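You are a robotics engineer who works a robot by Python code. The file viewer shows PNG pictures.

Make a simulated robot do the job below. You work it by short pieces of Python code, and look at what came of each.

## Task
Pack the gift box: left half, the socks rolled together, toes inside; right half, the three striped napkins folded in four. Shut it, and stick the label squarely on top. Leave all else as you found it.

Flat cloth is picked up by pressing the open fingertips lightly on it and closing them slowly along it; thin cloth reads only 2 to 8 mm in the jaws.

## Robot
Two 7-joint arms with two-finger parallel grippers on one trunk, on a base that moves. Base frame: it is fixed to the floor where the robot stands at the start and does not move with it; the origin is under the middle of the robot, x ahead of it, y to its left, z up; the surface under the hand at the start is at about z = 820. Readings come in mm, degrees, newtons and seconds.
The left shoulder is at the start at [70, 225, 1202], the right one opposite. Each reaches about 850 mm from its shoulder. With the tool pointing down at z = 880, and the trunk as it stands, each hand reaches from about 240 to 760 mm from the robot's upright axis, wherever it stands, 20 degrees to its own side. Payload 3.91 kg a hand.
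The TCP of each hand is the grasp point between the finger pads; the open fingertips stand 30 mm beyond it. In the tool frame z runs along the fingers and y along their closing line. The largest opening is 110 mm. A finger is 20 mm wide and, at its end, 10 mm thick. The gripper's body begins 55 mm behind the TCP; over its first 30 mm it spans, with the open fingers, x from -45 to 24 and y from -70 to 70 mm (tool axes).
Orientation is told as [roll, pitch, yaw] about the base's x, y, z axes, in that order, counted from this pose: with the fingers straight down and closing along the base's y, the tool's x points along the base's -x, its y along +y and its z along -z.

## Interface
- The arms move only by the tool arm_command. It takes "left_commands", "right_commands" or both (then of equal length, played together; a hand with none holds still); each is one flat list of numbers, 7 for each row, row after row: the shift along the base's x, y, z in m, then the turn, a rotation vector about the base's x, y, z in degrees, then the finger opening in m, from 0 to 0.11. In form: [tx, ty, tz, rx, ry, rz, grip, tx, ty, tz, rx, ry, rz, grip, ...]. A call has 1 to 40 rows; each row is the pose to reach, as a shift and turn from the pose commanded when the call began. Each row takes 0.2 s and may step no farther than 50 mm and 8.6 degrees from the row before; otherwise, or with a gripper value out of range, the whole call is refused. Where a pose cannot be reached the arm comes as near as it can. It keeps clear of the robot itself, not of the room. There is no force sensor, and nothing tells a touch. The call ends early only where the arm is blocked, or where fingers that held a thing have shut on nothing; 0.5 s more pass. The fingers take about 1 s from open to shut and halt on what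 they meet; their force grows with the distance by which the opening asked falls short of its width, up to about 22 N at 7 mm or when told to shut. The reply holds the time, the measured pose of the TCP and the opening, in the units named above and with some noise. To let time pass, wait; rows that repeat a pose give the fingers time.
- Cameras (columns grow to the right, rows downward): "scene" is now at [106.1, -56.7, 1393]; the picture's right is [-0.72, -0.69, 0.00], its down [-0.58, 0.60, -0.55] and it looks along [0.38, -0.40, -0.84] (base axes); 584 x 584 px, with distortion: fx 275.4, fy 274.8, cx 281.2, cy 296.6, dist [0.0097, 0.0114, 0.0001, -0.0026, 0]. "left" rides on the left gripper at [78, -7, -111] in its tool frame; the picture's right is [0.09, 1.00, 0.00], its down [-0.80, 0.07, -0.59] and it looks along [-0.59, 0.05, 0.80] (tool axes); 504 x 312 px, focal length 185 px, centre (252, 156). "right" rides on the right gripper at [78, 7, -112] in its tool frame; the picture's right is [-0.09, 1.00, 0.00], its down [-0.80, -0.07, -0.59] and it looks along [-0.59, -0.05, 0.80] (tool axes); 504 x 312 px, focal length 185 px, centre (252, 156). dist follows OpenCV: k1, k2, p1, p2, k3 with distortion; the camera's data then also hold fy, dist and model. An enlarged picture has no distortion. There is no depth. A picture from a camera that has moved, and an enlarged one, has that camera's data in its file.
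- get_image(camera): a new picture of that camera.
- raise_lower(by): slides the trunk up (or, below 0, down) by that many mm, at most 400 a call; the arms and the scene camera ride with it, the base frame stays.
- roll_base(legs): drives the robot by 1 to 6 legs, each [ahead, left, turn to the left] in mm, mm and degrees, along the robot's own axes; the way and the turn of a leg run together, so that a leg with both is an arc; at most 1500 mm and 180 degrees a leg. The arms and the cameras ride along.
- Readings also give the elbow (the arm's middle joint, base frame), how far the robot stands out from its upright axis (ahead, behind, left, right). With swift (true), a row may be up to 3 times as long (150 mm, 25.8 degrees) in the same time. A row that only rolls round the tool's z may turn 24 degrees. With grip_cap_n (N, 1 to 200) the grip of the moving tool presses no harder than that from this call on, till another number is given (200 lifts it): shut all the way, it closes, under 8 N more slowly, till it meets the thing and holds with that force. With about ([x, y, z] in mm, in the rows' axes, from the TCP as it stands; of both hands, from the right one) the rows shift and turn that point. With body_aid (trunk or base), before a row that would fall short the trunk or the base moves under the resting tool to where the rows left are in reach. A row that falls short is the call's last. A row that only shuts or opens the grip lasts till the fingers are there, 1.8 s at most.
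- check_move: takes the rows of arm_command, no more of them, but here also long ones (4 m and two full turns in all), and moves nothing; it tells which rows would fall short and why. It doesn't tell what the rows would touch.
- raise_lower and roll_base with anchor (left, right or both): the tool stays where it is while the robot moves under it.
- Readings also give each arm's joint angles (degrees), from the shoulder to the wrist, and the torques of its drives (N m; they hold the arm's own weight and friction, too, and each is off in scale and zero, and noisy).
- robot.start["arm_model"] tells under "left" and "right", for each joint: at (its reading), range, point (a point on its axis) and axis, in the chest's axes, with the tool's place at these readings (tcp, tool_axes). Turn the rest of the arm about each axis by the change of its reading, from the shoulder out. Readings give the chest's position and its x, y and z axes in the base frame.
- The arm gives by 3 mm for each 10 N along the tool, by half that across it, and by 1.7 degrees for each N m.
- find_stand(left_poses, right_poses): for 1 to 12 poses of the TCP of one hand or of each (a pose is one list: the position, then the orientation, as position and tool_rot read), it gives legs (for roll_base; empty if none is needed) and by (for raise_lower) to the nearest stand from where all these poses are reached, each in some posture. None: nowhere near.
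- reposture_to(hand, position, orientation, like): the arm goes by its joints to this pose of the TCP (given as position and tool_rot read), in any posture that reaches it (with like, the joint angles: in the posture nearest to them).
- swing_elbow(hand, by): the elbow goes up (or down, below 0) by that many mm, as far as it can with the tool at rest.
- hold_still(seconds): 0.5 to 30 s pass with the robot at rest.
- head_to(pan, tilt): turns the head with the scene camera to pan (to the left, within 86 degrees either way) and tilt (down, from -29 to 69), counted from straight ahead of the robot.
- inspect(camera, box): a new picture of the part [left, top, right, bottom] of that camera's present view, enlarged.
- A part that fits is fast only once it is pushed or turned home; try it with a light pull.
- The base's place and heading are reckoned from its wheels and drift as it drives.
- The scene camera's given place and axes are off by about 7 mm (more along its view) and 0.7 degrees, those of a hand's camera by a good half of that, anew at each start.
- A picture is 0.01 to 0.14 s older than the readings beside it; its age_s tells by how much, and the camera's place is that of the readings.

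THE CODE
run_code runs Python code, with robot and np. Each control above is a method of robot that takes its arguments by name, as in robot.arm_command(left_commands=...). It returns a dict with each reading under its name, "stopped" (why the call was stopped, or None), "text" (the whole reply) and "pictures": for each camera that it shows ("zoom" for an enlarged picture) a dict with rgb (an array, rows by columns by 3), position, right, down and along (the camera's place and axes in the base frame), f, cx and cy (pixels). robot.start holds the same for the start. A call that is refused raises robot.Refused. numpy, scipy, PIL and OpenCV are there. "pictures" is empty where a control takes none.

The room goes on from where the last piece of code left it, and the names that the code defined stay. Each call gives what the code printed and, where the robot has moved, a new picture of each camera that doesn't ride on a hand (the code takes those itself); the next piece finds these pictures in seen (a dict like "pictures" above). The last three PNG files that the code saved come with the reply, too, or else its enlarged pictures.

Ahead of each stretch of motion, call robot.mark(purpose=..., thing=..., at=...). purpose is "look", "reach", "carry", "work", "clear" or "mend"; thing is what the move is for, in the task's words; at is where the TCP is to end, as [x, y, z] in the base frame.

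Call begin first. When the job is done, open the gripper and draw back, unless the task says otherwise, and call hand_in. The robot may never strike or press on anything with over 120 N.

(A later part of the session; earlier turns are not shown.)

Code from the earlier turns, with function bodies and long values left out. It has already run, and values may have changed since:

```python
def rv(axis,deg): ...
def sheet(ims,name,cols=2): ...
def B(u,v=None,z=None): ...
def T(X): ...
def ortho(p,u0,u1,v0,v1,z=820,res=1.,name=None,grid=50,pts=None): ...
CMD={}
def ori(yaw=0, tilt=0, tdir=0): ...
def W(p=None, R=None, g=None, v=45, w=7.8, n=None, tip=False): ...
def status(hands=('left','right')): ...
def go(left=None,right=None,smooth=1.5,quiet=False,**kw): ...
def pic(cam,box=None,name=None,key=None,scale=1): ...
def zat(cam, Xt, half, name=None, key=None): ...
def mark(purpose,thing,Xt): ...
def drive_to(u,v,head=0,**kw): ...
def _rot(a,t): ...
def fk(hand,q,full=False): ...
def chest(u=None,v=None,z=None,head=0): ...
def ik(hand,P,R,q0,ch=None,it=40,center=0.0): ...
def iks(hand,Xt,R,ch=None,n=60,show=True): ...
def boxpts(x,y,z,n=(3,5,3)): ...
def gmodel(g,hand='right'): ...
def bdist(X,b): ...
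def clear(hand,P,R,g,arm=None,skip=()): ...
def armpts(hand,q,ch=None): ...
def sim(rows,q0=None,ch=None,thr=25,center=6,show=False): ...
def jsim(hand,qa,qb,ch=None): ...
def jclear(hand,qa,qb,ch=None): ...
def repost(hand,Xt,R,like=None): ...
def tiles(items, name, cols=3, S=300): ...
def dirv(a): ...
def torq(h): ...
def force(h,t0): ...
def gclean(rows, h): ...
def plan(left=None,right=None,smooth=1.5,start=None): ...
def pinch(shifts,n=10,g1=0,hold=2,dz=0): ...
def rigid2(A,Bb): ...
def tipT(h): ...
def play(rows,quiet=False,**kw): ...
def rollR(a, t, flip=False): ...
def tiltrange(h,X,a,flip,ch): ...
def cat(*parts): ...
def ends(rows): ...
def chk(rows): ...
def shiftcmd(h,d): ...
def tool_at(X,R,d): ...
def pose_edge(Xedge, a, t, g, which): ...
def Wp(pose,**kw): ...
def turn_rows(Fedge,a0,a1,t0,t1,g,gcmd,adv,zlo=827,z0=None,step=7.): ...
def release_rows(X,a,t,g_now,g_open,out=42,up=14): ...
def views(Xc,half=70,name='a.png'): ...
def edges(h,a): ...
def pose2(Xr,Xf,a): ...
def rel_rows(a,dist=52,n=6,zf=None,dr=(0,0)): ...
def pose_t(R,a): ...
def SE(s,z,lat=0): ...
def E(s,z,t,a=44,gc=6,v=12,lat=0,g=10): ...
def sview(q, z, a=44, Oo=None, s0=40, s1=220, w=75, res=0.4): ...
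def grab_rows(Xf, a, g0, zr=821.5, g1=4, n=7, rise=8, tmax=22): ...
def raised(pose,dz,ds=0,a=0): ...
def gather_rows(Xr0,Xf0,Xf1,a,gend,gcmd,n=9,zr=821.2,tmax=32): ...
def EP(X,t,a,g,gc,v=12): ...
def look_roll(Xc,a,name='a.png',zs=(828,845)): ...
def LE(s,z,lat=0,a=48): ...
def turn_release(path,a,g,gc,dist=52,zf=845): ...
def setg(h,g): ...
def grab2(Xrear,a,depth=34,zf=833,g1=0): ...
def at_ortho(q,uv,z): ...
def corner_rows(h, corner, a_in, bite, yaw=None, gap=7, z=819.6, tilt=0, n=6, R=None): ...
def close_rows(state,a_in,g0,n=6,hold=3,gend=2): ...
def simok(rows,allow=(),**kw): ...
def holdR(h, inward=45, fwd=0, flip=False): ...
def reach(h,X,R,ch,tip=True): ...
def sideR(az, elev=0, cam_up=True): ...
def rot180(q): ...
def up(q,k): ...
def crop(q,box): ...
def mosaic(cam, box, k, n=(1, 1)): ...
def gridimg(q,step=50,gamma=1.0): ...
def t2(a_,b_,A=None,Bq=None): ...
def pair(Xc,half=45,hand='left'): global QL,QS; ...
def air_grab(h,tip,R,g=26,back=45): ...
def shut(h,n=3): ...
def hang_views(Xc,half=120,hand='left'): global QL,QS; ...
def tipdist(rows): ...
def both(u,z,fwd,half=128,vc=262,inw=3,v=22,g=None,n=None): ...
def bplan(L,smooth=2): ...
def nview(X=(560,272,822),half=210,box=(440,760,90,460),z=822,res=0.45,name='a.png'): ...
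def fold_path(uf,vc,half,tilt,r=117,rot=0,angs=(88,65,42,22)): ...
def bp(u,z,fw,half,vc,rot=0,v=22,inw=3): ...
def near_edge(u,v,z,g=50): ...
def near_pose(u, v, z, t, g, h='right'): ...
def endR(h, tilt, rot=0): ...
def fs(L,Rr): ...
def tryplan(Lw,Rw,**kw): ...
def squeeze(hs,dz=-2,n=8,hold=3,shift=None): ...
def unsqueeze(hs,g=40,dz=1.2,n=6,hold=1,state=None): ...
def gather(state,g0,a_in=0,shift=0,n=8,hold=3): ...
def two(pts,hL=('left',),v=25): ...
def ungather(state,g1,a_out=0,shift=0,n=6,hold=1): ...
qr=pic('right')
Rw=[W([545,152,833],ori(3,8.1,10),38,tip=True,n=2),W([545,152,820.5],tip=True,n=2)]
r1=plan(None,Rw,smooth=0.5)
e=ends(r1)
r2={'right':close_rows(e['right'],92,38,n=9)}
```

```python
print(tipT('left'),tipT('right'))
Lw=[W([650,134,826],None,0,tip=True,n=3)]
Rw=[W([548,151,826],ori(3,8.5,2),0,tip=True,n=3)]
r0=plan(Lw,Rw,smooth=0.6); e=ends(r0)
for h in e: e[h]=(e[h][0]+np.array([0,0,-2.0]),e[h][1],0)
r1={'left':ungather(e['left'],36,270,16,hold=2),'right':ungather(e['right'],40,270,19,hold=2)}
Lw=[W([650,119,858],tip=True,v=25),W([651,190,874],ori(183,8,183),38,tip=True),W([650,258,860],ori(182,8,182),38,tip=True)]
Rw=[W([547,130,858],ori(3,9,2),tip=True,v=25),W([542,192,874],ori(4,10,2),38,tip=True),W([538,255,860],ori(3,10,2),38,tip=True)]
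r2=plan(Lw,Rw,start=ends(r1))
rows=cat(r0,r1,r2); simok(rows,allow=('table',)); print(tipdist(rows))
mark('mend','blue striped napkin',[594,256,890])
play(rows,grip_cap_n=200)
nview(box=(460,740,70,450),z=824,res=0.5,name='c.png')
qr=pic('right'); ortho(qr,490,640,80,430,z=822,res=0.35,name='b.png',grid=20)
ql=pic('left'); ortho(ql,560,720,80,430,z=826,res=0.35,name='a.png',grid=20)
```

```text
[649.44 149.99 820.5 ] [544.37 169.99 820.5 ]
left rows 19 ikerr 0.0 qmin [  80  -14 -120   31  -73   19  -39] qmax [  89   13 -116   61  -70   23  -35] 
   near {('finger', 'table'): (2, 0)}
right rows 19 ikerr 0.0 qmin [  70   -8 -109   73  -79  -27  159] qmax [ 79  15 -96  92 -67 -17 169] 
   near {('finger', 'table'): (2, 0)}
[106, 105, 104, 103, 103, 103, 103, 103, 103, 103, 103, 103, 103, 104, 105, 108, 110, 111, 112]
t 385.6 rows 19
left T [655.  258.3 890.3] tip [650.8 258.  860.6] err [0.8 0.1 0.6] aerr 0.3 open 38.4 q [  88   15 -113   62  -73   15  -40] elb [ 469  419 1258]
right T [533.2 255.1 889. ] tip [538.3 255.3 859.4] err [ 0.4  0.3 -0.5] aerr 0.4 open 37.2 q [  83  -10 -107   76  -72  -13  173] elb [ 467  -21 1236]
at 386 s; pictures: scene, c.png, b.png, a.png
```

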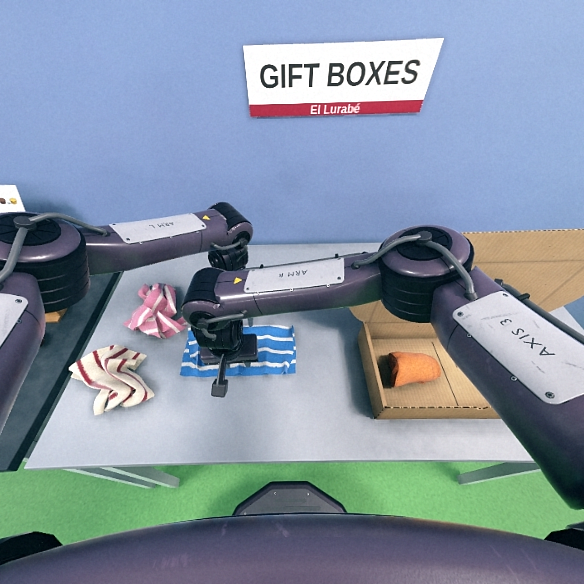

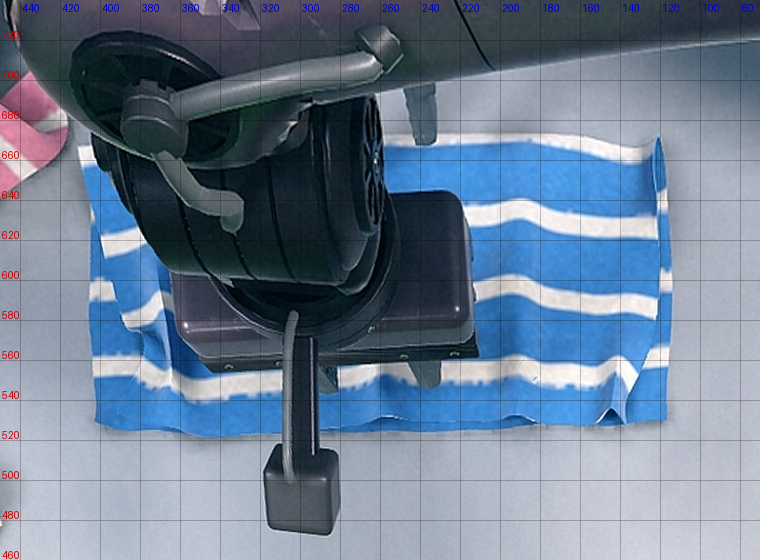

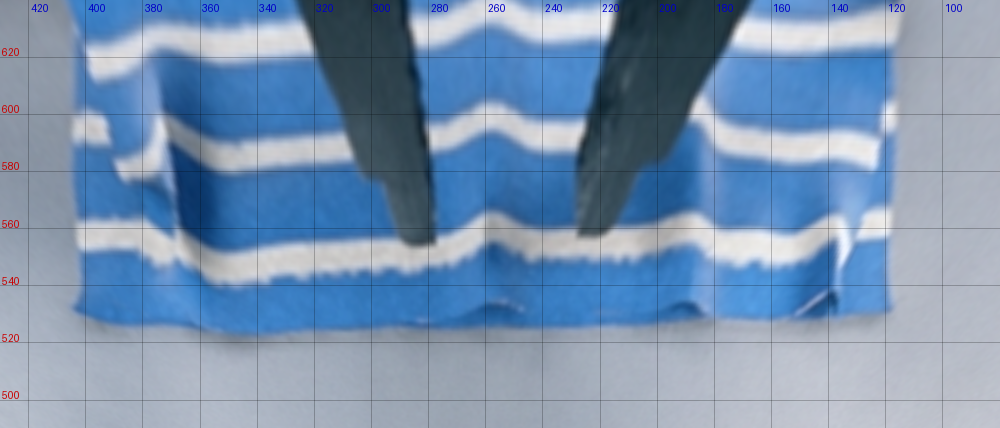

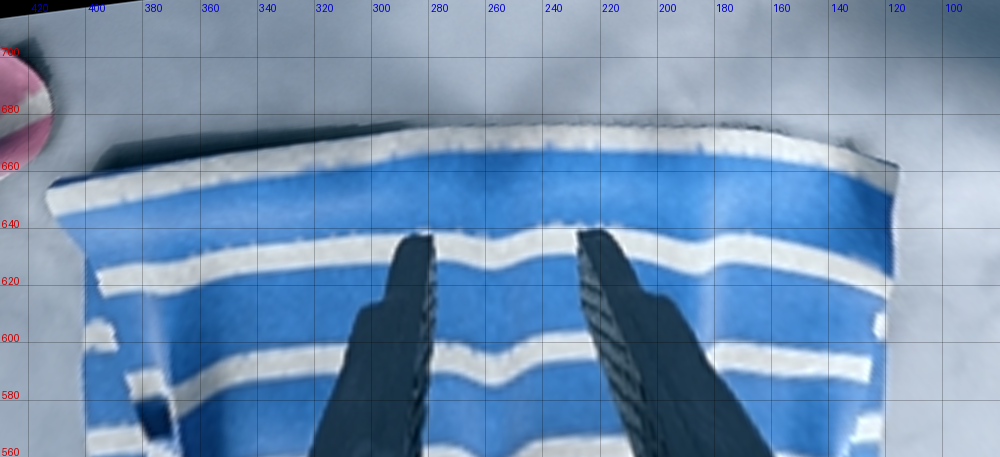

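```python
Lw=[W([668,260,850],ori(181,8,181),38,tip=True,n=3),W([670,260,848],tip=True,n=3),W([656,260,842],tip=True,n=3)]
Rw=[W([545,260.5,832],ori(3,10,1),38,tip=True,n=2),W([546,260.5,822.6],tip=True,n=2),W([561,260.5,822.6],tip=True,n=3),W([561,260.5,822.6],tip=True,n=1),W([560,260.5,831],tip=True,n=2),W([542,260.5,832],tip=True,n=2)]
Lw=[W([670,260,850],ori(181,8,181),38,tip=True,n=4),W([670,260,850],tip=True,n=5),W([655,260,842],tip=True,n=3)]
rows=plan(Lw,Rw,smooth=0.5); simok(rows,allow=('table',)); print(tipdist(rows))
mark('work','blue striped napkin',[537,260,862])
play(rows)
qr=pic('right'); ortho(qr,500,600,190,330,z=822,res=0.2,name='b.png',grid=10)
pic('right',[170,60,340,165],'a.png');
```

```text
left rows 18 ikerr 0.0 qmin [  86    9 -118   51  -72   17  -45] qmax [  88   13 -115   59  -70   21  -41] 
   near {('finger', 'table'): (23, 17)}
right rows 18 ikerr 0.0 qmin [  63   -9 -100   60  -81  -37  152] qmax [ 77  -8 -85  73 -76 -20 168] 
   near {('finger', 'table'): (3, 12)}
[114, 118, 121, 125, 126, 126, 127, 127, 127, 122, 112, 102, 96, 96, 96, 98, 107, 113]
t 389.4 rows 18
left T [659.4 260.1 872.1] tip [655.1 259.9 842.4] err [0.2 0.  0.4] aerr 0.4 open 38.4 q [  86   13 -115   57  -71   16  -43] elb [ 470  410 1248]
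right T [536.8 260.1 861.3] tip [541.9 260.3 831.7] err [ 0.  -0.3 -0.2] aerr 0.3 open 37.2 q [  77  -11 -105   70  -72  -18  168] elb [ 460  -15 1207]
at 389 s; pictures: scene, b.png, a.png
```

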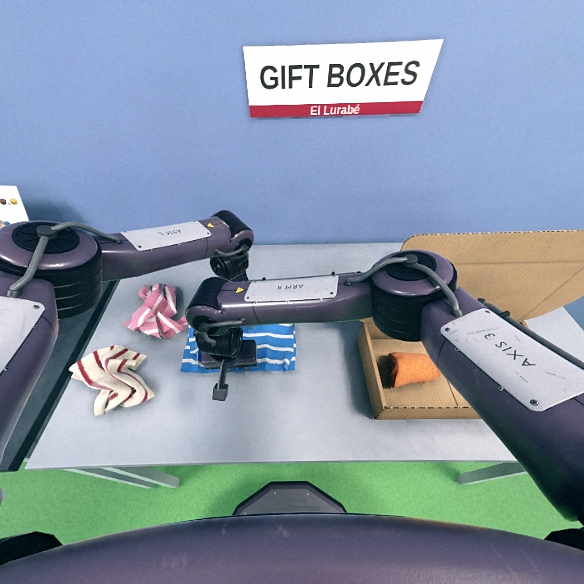

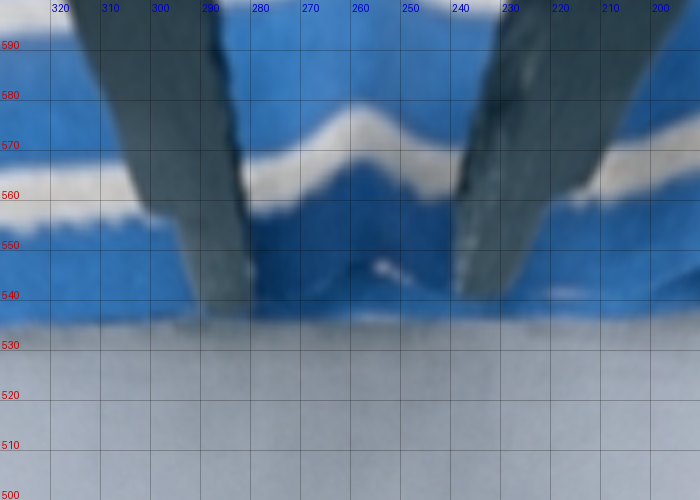

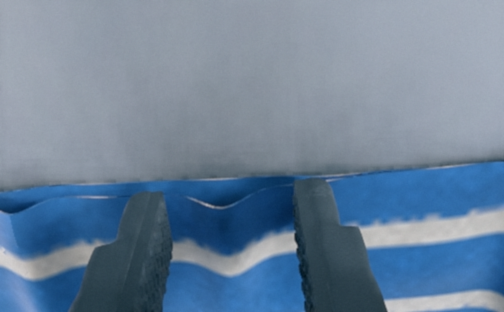

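```python
ql=pic('left'); ortho(ql,600,720,90,430,z=825,res=0.35,name='a.png',grid=20)
nview(box=(480,740,70,450),z=824,res=0.5,name='c.png')
```

```text
at 389 s; pictures: a.png, c.png
```

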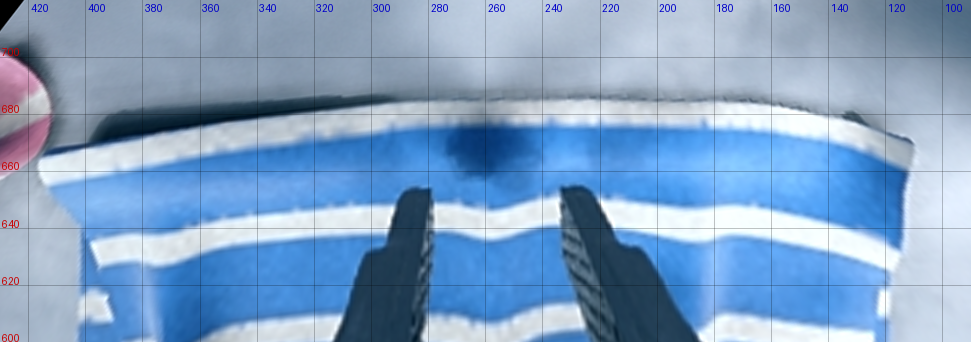

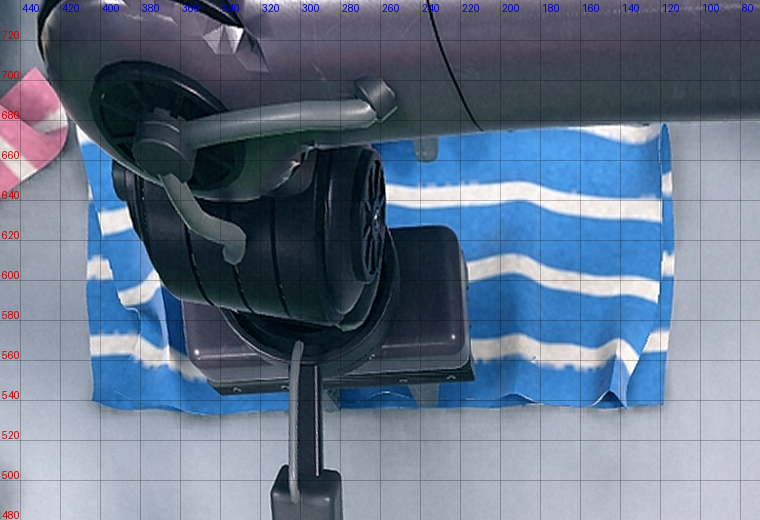

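```python
Lw=[W([665,258.7,821],ori(180,8,180),tip=True,n=3)]
r1=plan(Lw,None,smooth=0.6); e=ends(r1)
r2={'left':gather(e['left'],38,n=6,hold=2)}
r3=plan([W([664,258.7,848],ori(180,16,180),0,tip=True,n=4)],None,smooth=0.8,start={**CMD,'left':r2['left'][-1]})
rows=cat(r1,r2,r3); simok(rows,allow=('table',))
mark('reach','blue striped napkin',[670,259,877])
play(rows,grip_cap_n=22); setg('left',0)
qr=pic('right'); ortho(qr,500,620,100,420,z=822,res=0.35,name='b.png',grid=20)
pic('right',[170,60,340,165],'a.png'); pic('left',None,'c.png',scale=2);
```

```text
left rows 17 ikerr 0.0 qmin [  82   -4 -132   30  -76   17  -55] qmax [  85   11 -116   54  -70   41  -44] 
   near {('finger', 'table'): (2, 11)}
t 396.0 rows 17
left T [672.5 259.2 877. ] tip [664.2 259.3 848.2] err [0.2 0.5 0.2] aerr 0.2 open 1.9 q [  85   -2 -129   33  -76   38  -54] elb [ 473  335 1237]
at 396 s; pictures: scene, b.png, a.png, c.png
```

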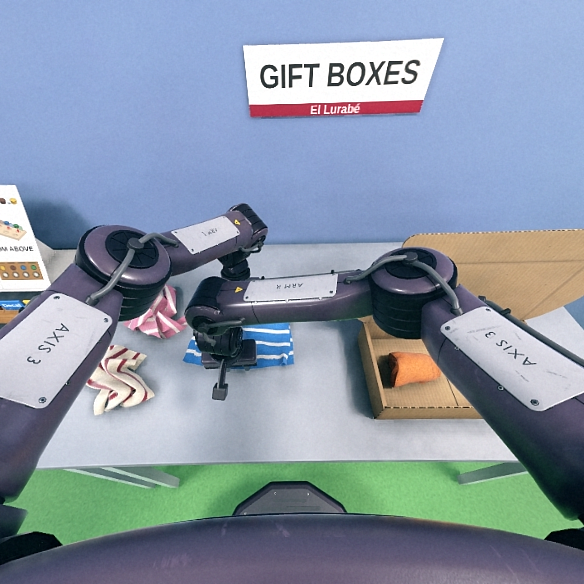

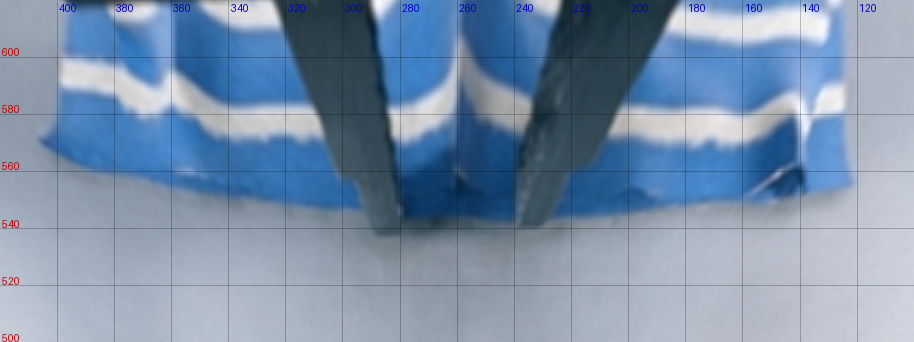

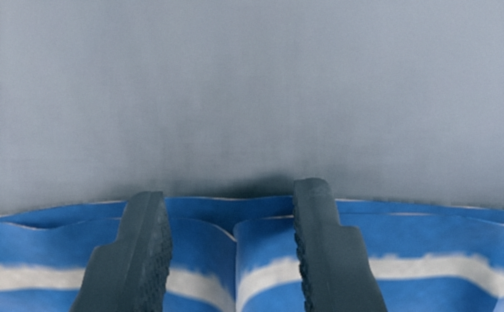

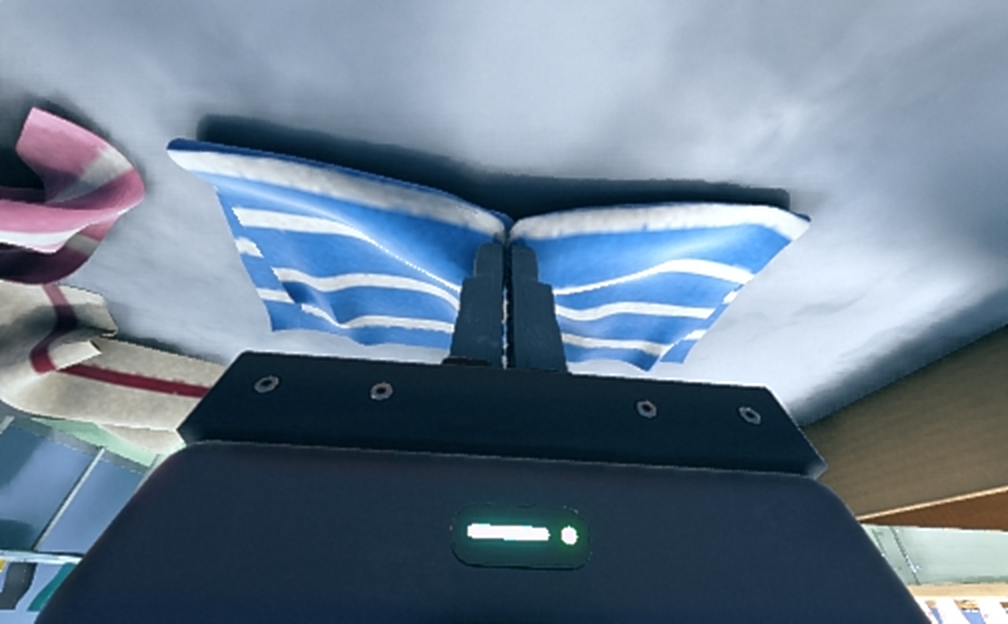

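```python
Rw=[W([556,260.5,832],tip=True,n=1),W([558.5,260.5,819.5],tip=True,n=3)]
r1=plan(None,Rw,smooth=0.5); e=ends(r1)
r2={'right':gather(e['right'],38,n=10,hold=2)}
simok(cat(r1,r2),allow=('table',))
mark('reach','blue striped napkin',[553,260,850])
play(r1); pic('right',[170,60,340,165],'a.png')
play({'right':gather(CMD['right'],38,n=10,hold=2)},grip_cap_n=22); setg('right',0)
qr=pic('right'); ortho(qr,500,620,100,420,z=822,res=0.35,name='b.png',grid=20)
pic('right',[200,80,305,145],'c.png');
```

```text
right rows 17 ikerr 0.0 qmin [  59  -10 -101   60  -79  -42  149] qmax [ 74  -9 -81  67 -73 -21 164] 
   near {('finger', 'table'): (0, 16)}
t 397.3 rows 5
right T [553.  260.6 852.2] tip [558.1 260.8 822.6] err [-0.3  0.2  3.2] aerr 0.3 open 37.2 q [  77  -12 -107   65  -70  -16  164] elb [ 458   -9 1205]
t 402.3 rows 12
right T [553.8 261.2 852.3] tip [558.9 261.2 822.7] err [0.5 0.7 3.3] aerr 0.3 open 2.5 q [  76  -12 -107   64  -70  -16  164] elb [ 458   -8 1205]
at 402 s; pictures: scene, a.png, b.png, c.png
```

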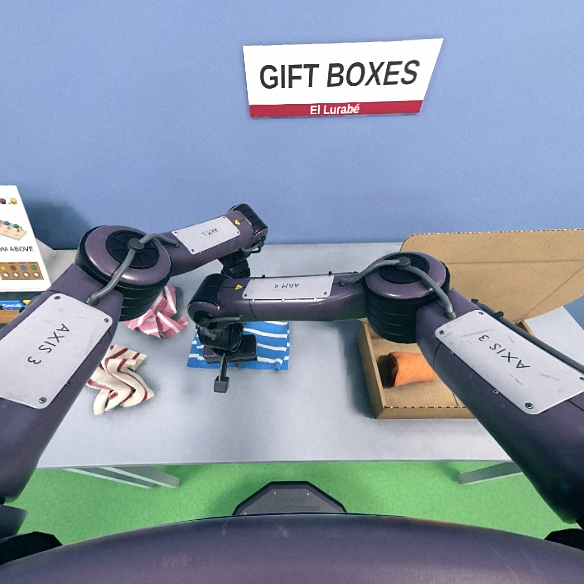

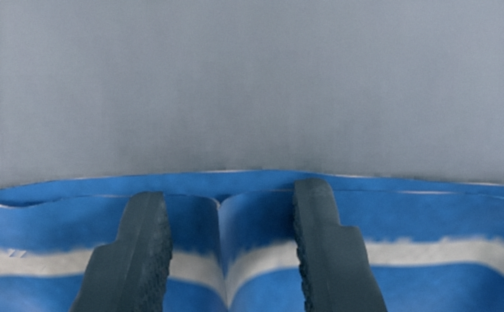

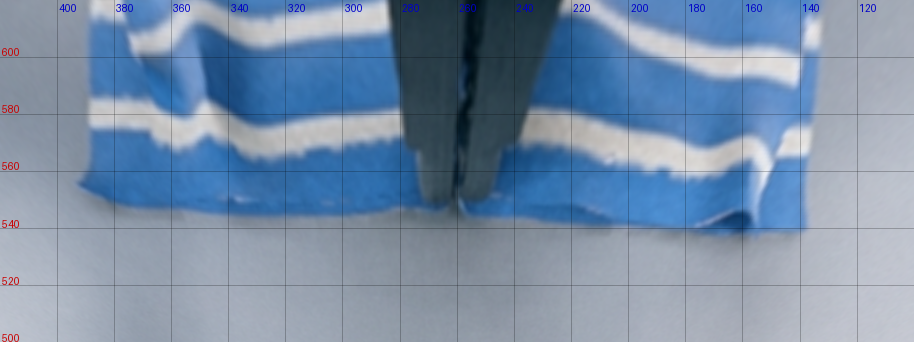

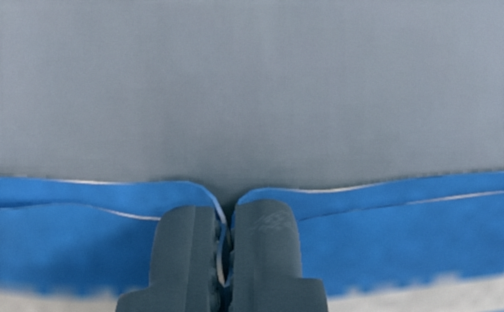

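```python
def pairpose(u,v,z,psi=90,fw=0,half=55.5,lean=10,dzl=0,du=0):
    d=np.array([np.cos(np.radians(psi)),np.sin(np.radians(psi)),0])
    F=rv(B(np.array([d[1]*0,0,0])+np.array(dirv(psi))),-fw) if fw else np.eye(3)
    RL=F@ori(180+psi,lean,180+psi); RR=F@ori(psi,lean,psi)
    c=np.array([u,v,z],float)
    return (c+half*d+np.array([du,0,dzl]),RL),(c-half*d-np.array([du,0,dzl]),RR)
(a,RL),(b,RR)=pairpose(560,260,1000,90,20)
print(a,b,np.round(T(RL[:,2]),2),np.round(T(RR[:,2]),2), np.abs(RL-holdR('left',10,20)).max(), np.abs(RR-holdR('right',10,20)).max())
def pplan(L,smooth=1.5,start=None):
    Lw=[];Rw=[]
    for d in L:
        d=dict(d); n=d.pop('n'); g=d.pop('g',0)
        (a,RL),(b,RR)=pairpose(**d)
        Lw.append(W(a,RL,g,tip=True,n=n)); Rw.append(W(b,RR,g,tip=True,n=n))
    return plan(Lw,Rw,smooth,start)
L=[dict(u=611,v=260,z=865,psi=0,half=54,n=3),dict(u=605,v=258,z=975,psi=0,n=5)]+[dict(u=605-14*i,v=258-22*i,z=975+22*i,psi=22.5*i,n=3) for i in (1,2,3,4)]
rows=pplan(L); print(tipdist(rows)); simok(rows,allow=('table',))
```

```text
[ 560.   315.5 1000. ] [ 560.   204.5 1000. ] [ 0.34 -0.17 -0.93] [ 0.34  0.17 -0.93] 1.1102230246251565e-16 1.1102230246251565e-16
[109, 108, 108, 108, 109, 109, 110, 110, 110, 109, 109, 110, 109, 109, 110, 109, 109, 110, 109, 109, 110, 111]
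left rows 22 ikerr 0.0 qmin [  85   -2 -130   34  -75   23  -53] qmax [ 119   36 -111  112  -68   39   77] 
   near {}
right rows 22 ikerr 16.7 qmin [  72  -11 -111   64  -82  -25   85] qmax [120  25 -93 109 -63  24 170] 
   near {('finger', 'table'): (5, 0)}
22 right hand would fall short: row 7, 8, 9 (row 7: joint 5, 7 at its end (1 is at the shoulder); short by 6.0 mm and 0.0 degrees; another posture of the arm reaches the last pose; with body_aid the robot looks for a place from which the rows are in reach)
Traceback (most recent call last):
  File "code137", line 17, in <module>
    rows=pplan(L); print(tipdist(rows)); simok(rows,allow=('table',))
                                         ~~~~~^^^^^^^^^^^^^^^^^^^^^^^
  File "code73", line 9, in simok
    if not chk(rows): raise RuntimeError('reach')
                      ^^^^^^^^^^^^^^^^^^^^^^^^^^^
RuntimeError: reach
at 402 s; pictures: scene
```

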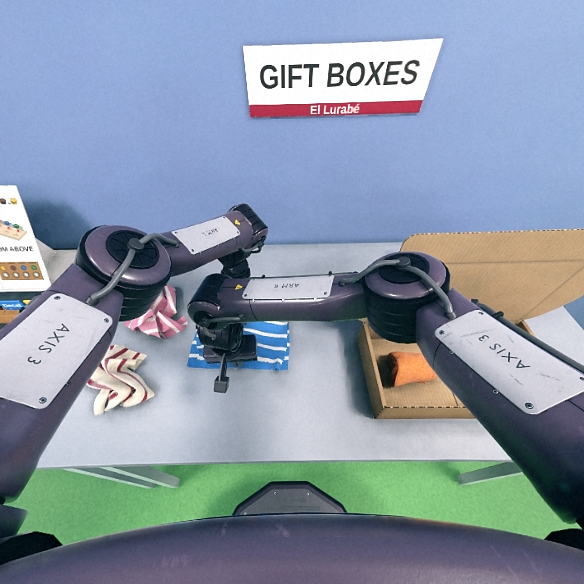

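```python
L=[dict(u=611,v=260,z=862,psi=3,half=54,n=3),dict(u=608,v=256,z=925,psi=10,n=3),dict(u=602,v=246,z=975,psi=24,n=3),dict(u=585,v=222,z=1010,psi=46,n=3),dict(u=568,v=195,z=1035,psi=68,n=3),dict(u=555,v=170,z=1055,psi=90,n=3)]
rows=pplan(L); simok(rows,allow=('table',))
mark('carry','blue striped napkin',[555,170,1085])
play(rows)
zat('scene',[555,170,990],130,'c.png')
pic('left',None,'a.png',scale=2); pic('right',None,'b.png',scale=2);
```

```text
left rows 20 ikerr 0.0 qmin [  85   -2 -130   34  -75   22  -53] qmax [ 118   36 -111  110  -68   39   75] 
   near {}
right rows 20 ikerr 0.0 qmin [  72  -11 -111   64  -81  -25   84] qmax [118  24 -94 107 -63  23 164] 
   near {('finger', 'table'): (4, 0)}
t 407.5 rows 20
left T [ 554.7  230.6 1084.6] tip [ 554.7  225.2 1055.1] err [-0.3 -0.1  0.1] aerr 0.2 open 1.9 q [ 114   38 -106  111  -72   20   74] elb [ 404  527 1374]
right T [ 554.4  109.6 1084.6] tip [ 554.3  114.9 1055.1] err [-0.6  0.3  0.1] aerr 0.3 open 2.5 q [ 114   25 -106  106  -69   21   83] elb [ 436 -202 1386]
at 408 s; pictures: scene, c.png, a.png, b.png
```

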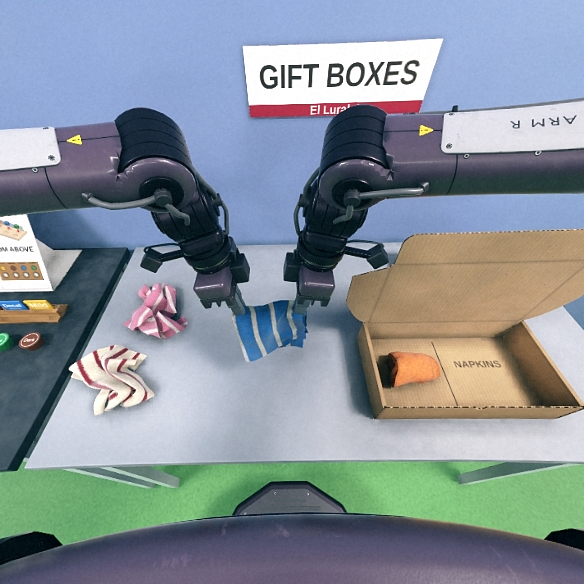

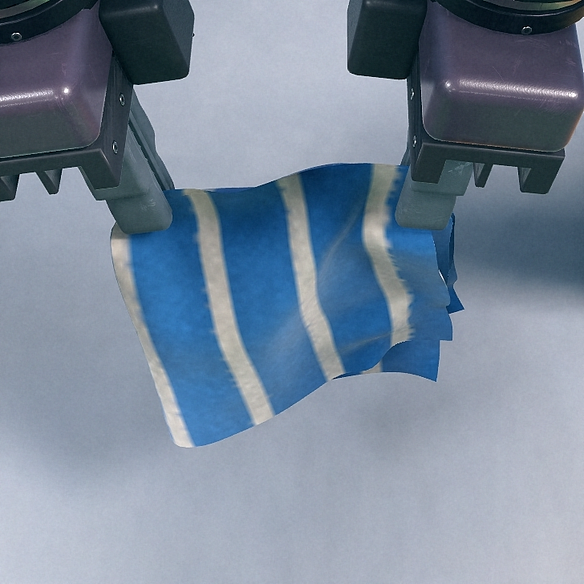

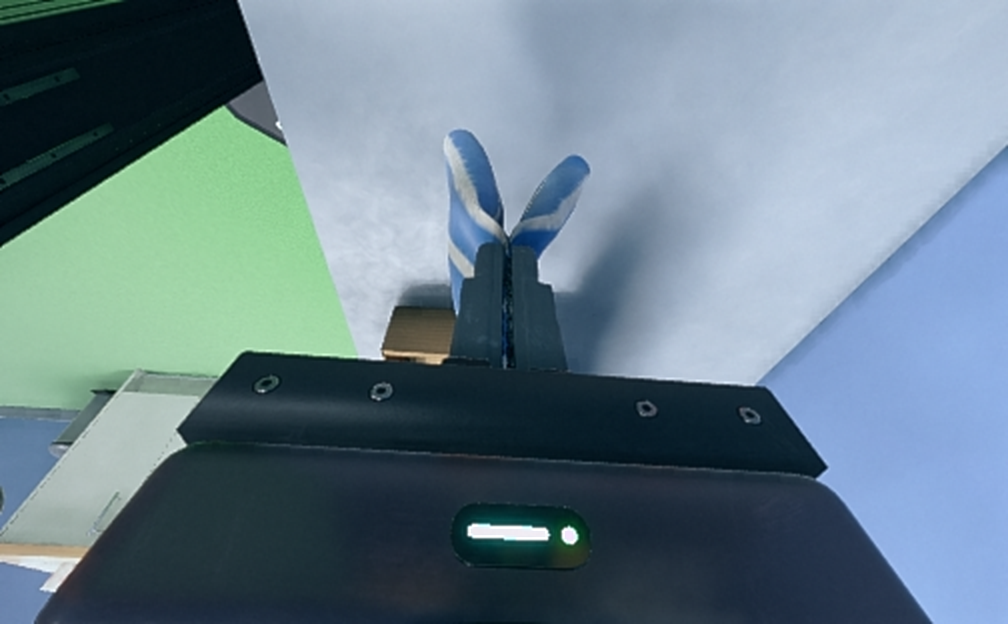

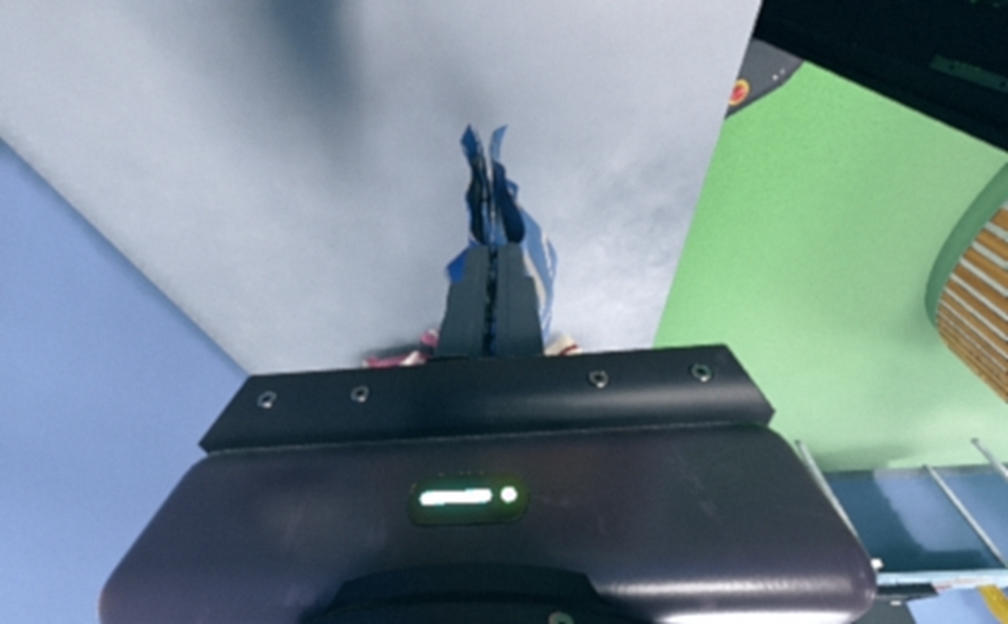

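```python
zat('scene',[550,125,975],70,'a.png')
pic('right',[205,50,295,140],'b.png')
pic('left',[200,50,320,140],'c.png');
```

```text
at 408 s; pictures: a.png, b.png, c.png
```

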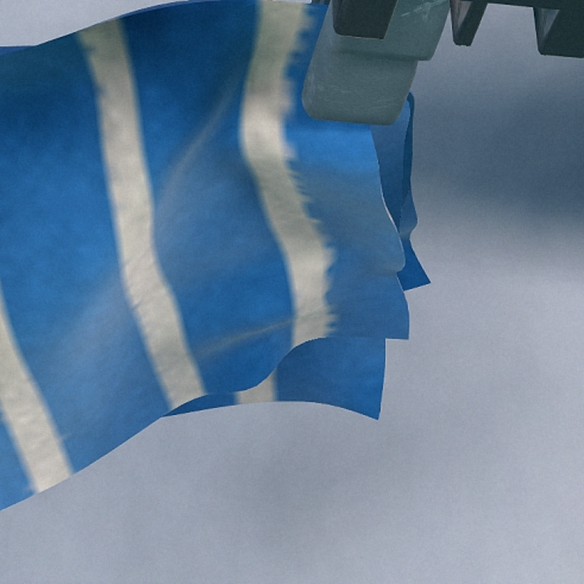

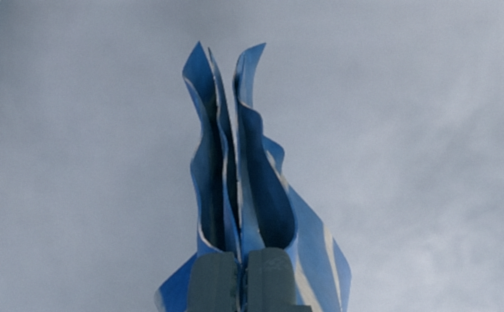

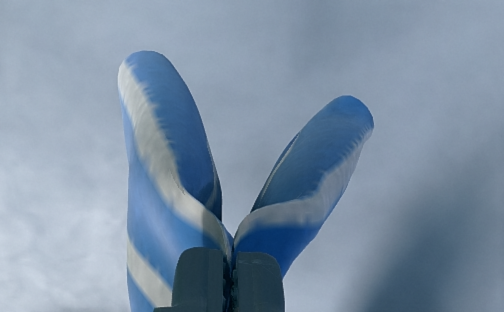

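```python
rows=pplan([dict(u=535,v=136,z=1058,psi=90,fw=26,n=5)]); simok(rows)
mark('carry','blue striped napkin',[522,-344,1085])
play(rows)
drive_to(104,-346,0)
status()
zat('scene',[530,-300,850],230,'a.png');
```

```text
left rows 7 ikerr 0.0 qmin [ 116   35 -109  112  -70  -10   76] qmax [ 119   38 -108  132  -65   19   94] 
   near {}
right rows 7 ikerr 0.0 qmin [ 115   26 -109  107  -67  -10   84] qmax [ 120   35 -107  133  -64   20   95] 
   near {}
t 410.2 rows 7
left T [ 521.4  195.6 1084.8] tip [ 534.4  190.4 1058.3] err [-0.6 -1.1  0.2] aerr 0.2 open 1.9 q [ 116   36 -105  133  -68  -11   93] elb [ 404  520 1387]
right T [ 521.3   75.5 1084. ] tip [ 534.2   80.7 1057.4] err [-0.8  0.2 -0.6] aerr 0.3 open 2.2 q [ 120   34 -108  133  -66  -10   96] elb [ 408 -244 1400]
base [  97.6 -350.9    0. ] -0.2 None [440.0, 260.0, 460.0, 450.0]
left T [ 517.7 -291.9 1084.9] tip [ 530.6 -297.3 1058.3] err [0. 0. 0.] aerr 0.0 open 1.9 q [ 116   36 -105  133  -68  -11   93] elb [ 401   32 1387]
right T [ 516.2 -412.2 1084.5] tip [ 529.1 -407.2 1057.9] err [0. 0. 0.] aerr 0.0 open 2.2 q [ 120   34 -108  133  -66  -10   96] elb [ 400 -733 1401]
at 414 s; pictures: scene, a.png
```

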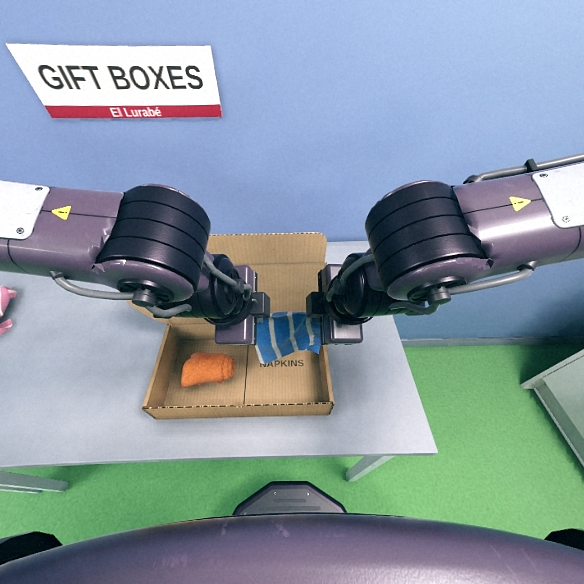

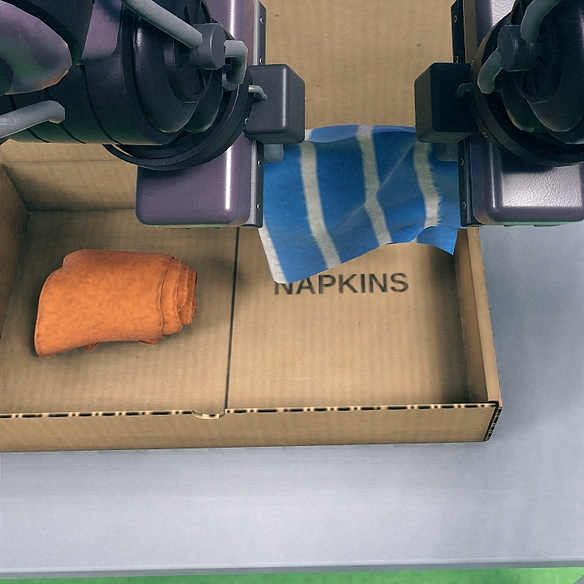

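```python
q=zat('scene',[520,-300,860],210)
ortho(q,400,660,-480,-200,z=898,res=0.4,name='a.png',grid=20)
ortho(q,400,660,-480,-200,z=823,res=0.4,name='b.png',grid=20)
ql=pic('left'); qr=pic('right')
sheet([up(ql,1.5)['rgb'],up(qr,1.5)['rgb']],'c.png',cols=1)
```

```text
Traceback (most recent call last):
  File "code141", line 5, in <module>
    sheet([up(ql,1.5)['rgb'],up(qr,1.5)['rgb']],'c.png',cols=1)
    ~~~~~^^^^^^^^^^^^^^^^^^^^^^^^^^^^^^^^^^^^^^^^^^^^^^^^^^^^^^
  File "code7", line 39, in sheet
    w=max(i.width for i in ims);h=max(i.height for i in ims)
  File "code7", line 39, in <genexpr>
    w=max(i.width for i in ims);h=max(i.height for i in ims)
          ^^^^^^^
AttributeError: 'numpy.ndarray' object has no attribute 'width'
at 414 s; pictures: a.png, b.png
```

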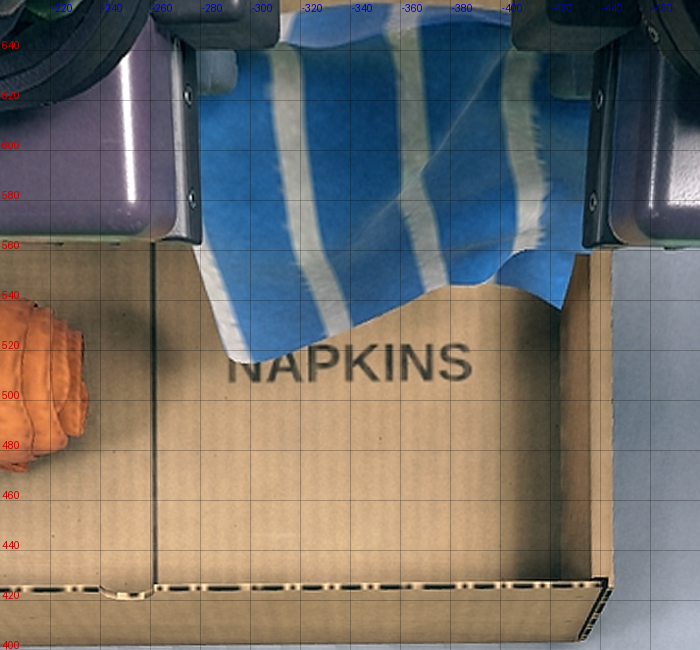

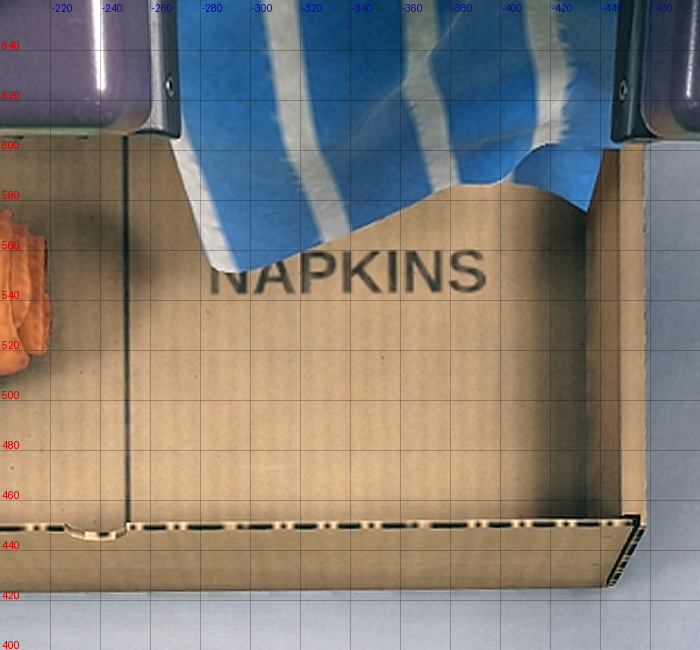

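```python
ql=pic('left',None,'a.png',scale=1.6); qr=pic('right',None,'b.png',scale=1.6)
vc=-343
L=[dict(u=585,v=vc,z=995,fw=34,n=4),dict(u=600,v=vc,z=962,fw=35,n=2),dict(u=590,v=vc,z=947,fw=34,n=2),dict(u=566,v=vc,z=933,fw=31,n=2),dict(u=535,v=vc,z=898,fw=25,n=3),dict(u=506,v=vc,z=864,fw=19,n=3),dict(u=487,v=vc,z=840,fw=15,n=3)]
rows=pplan(L,smooth=1.2); simok(rows)
```

```text
left rows 21 ikerr 0.0 qmin [  70   36 -112  117  -67  -39   67] qmax [ 116   39 -102  131  -54  -13   92] 
   near {('finger', 'table'): (18, 20), ('finger', 'lid'): (15, 6), ('finger', 'flaps'): (14, 6), ('body', 'wallF'): (8, 20), ('body', 'lid'): (12, 6), ('body', 'flaps'): (11, 6)}
right rows 21 ikerr 0.0 qmin [  71   33 -113  116  -65  -39   69] qmax [ 118   35 -103  132  -55  -12   94] 
   near {('finger', 'table'): (18, 20), ('finger', 'wallR'): (12, 20), ('finger', 'lid'): (15, 6), ('finger', 'flaps'): (14, 6), ('body', 'wallR'): (9, 20), ('body', 'wallF'): (8, 20), ('body', 'lid'): (12, 6), ('body', 'flaps'): (11, 6)}
at 414 s; pictures: scene, a.png, b.png
```

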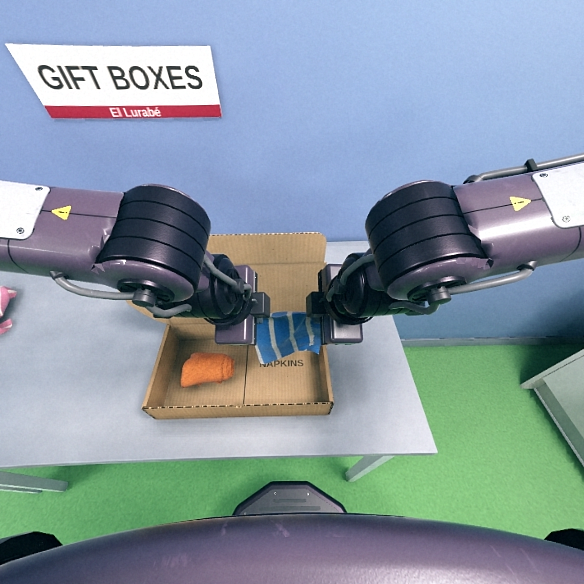

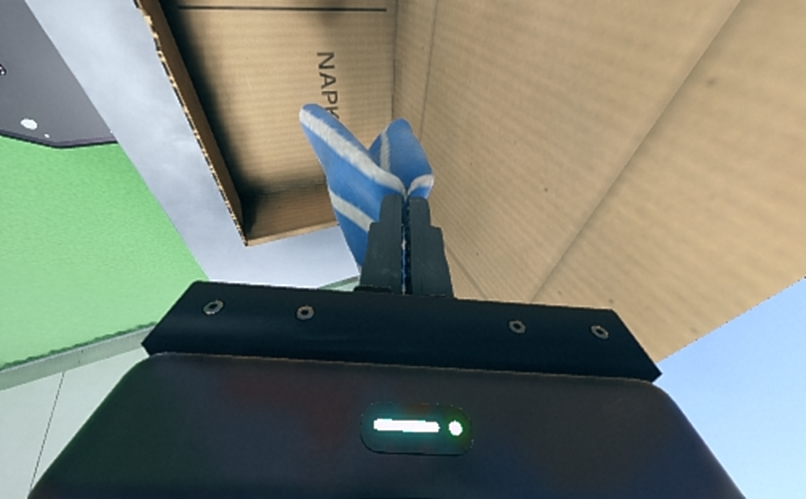

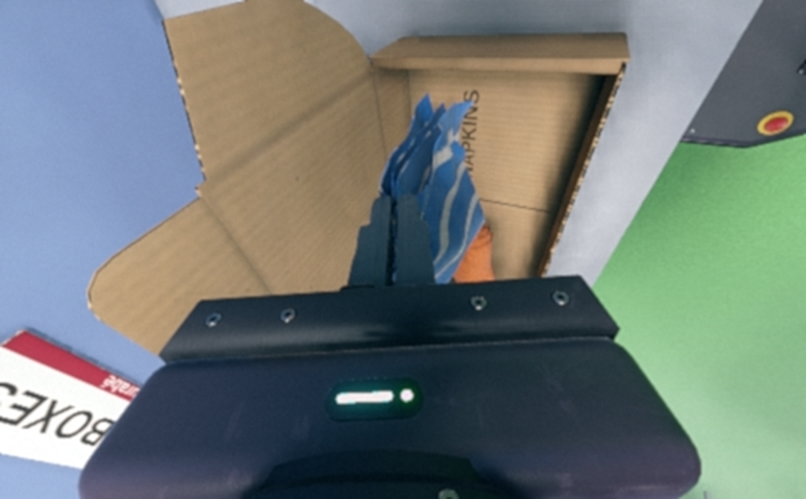

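```python
L=[dict(u=580,v=vc,z=997,fw=34,n=4),dict(u=595,v=vc,z=965,fw=35,n=2),dict(u=583,v=vc,z=950,fw=34,n=2),dict(u=559,v=vc,z=936,fw=31,n=2),dict(u=531,v=vc,z=902,fw=25,n=3),dict(u=505,v=vc,z=866,fw=19,n=3),dict(u=488,v=vc,z=842,fw=15,n=3)]
rows=pplan(L,smooth=1.2); simok(rows)
mark('carry','blue striped napkin',[480,vc,870])
play(rows)
ql=pic('left',None,'a.png',scale=1.6); qr=pic('right',None,'b.png',scale=1.6)
zat('scene',[520,-340,850],130,'c.png');
```

```text
left rows 21 ikerr 0.0 qmin [  71   36 -112  117  -67  -39   67] qmax [ 116   39 -102  132  -55  -13   92] 
   near {('finger', 'table'): (20, 20), ('finger', 'lid'): (20, 6), ('finger', 'flaps'): (19, 6), ('body', 'wallF'): (9, 20), ('body', 'lid'): (17, 6), ('body', 'flaps'): (16, 6)}
right rows 21 ikerr 0.0 qmin [  72   32 -113  116  -65  -39   70] qmax [ 118   35 -103  132  -55  -12   94] 
   near {('finger', 'table'): (20, 20), ('finger', 'wallR'): (12, 20), ('finger', 'lid'): (20, 6), ('finger', 'flaps'): (19, 6), ('body', 'wallR'): (10, 20), ('body', 'wallF'): (9, 20), ('body', 'lid'): (17, 6), ('body', 'flaps'): (16, 6)}
t 419.5 rows 21
left T [ 481.1 -282.8  870.4] tip [ 488.8 -288.   841.9] err [ 0.7 -0.5 -0.1] aerr 0.2 open 1.9 q [  90   33 -124  119  -46  -29   76] elb [ 434   17 1265]
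right T [ 480.5 -405.   870.9] tip [ 488.2 -399.8  842.4] err [ 0.1 -1.3  0.4] aerr 0.1 open 2.2 q [  92   26 -126  118  -46  -28   82] elb [ 449 -697 1277]
at 420 s; pictures: scene, a.png, b.png, c.png
```

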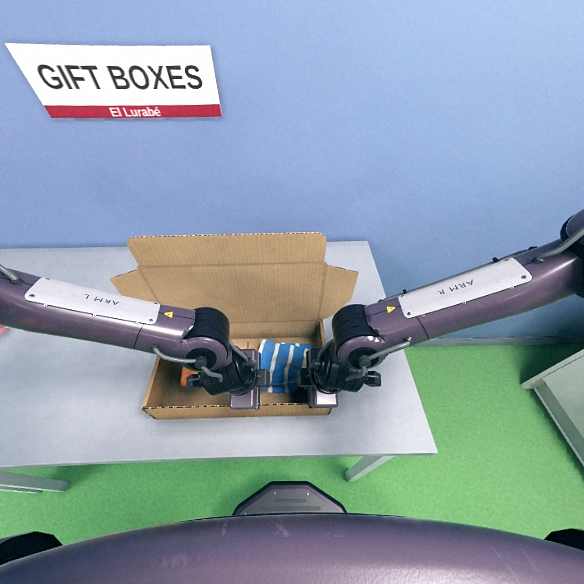

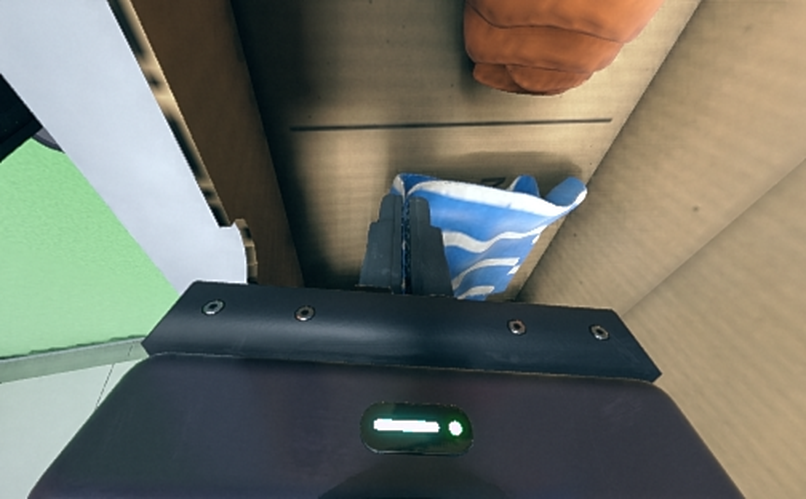

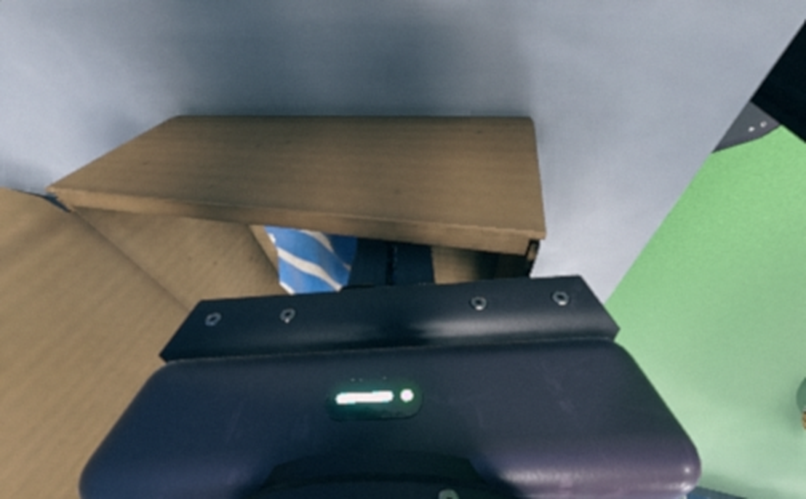

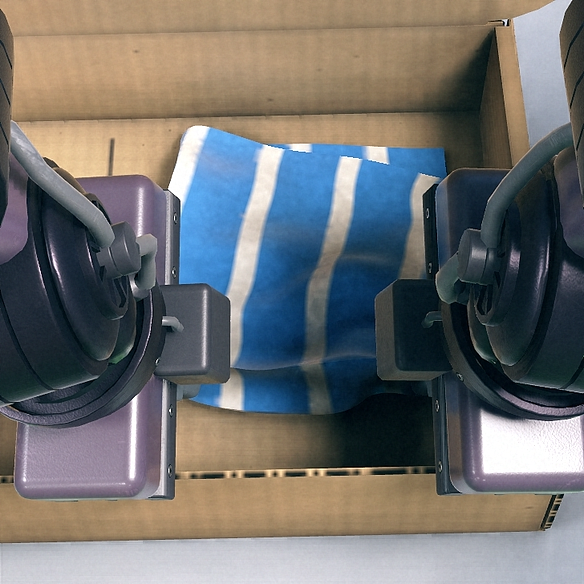

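```python
L=[dict(u=486,v=vc,z=842,fw=14,g=12,n=1),dict(u=483,v=vc,z=844,fw=13,g=24,n=3),dict(u=483,v=vc,z=846,fw=12,g=24,n=1),dict(u=474,v=vc,z=872,fw=10,g=24,n=3),dict(u=470,v=vc,z=935,fw=10,g=24,half=66,n=3),dict(u=465,v=vc,z=975,fw=10,g=24,half=100,n=3)]
rows=pplan(L,smooth=0.8); simok(rows)
mark('clear','blue striped napkin',[460,vc,1005])
play(rows,grip_cap_n=200)
ql=pic('left',None,'a.png',scale=1.6)
q=zat('scene',[520,-340,850],130,'c.png'); ortho(q,430,640,-450,-240,z=830,res=0.35,name='b.png',grid=20);
```

```text
left rows 15 ikerr 0.0 qmin [  78   34 -119  118  -70  -30   71] qmax [ 100   50 -103  135  -49   -9   83] 
   near {('finger', 'table'): (19, 2), ('finger', 'wallF'): (12, 7), ('body', 'wallF'): (10, 0)}
right rows 15 ikerr 0.0 qmin [  80   28 -122  116  -69  -29   75] qmax [ 101   44 -104  134  -48   -9   87] 
   near {('finger', 'table'): (19, 2), ('finger', 'wallR'): (12, 0), ('finger', 'wallF'): (12, 7), ('body', 'wallR'): (11, 0), ('body', 'wallF'): (10, 0)}
t 423.0 rows 15
left T [ 459.6 -238.8 1003.7] tip [ 464.9 -244.1  974.6] err [-0.3 -1.  -0.4] aerr 0.3 open 24.2 q [ 109   48 -114  136  -63   -8   84] elb [ 378   80 1339]
right T [ 459.9 -449.6 1003.8] tip [ 465.1 -444.3  974.7] err [ 0.  -1.4 -0.3] aerr 0.2 open 24.2 q [ 111   42 -116  135  -61   -7   89] elb [ 395 -766 1354]
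at 423 s; pictures: scene, a.png, c.png, b.png
```

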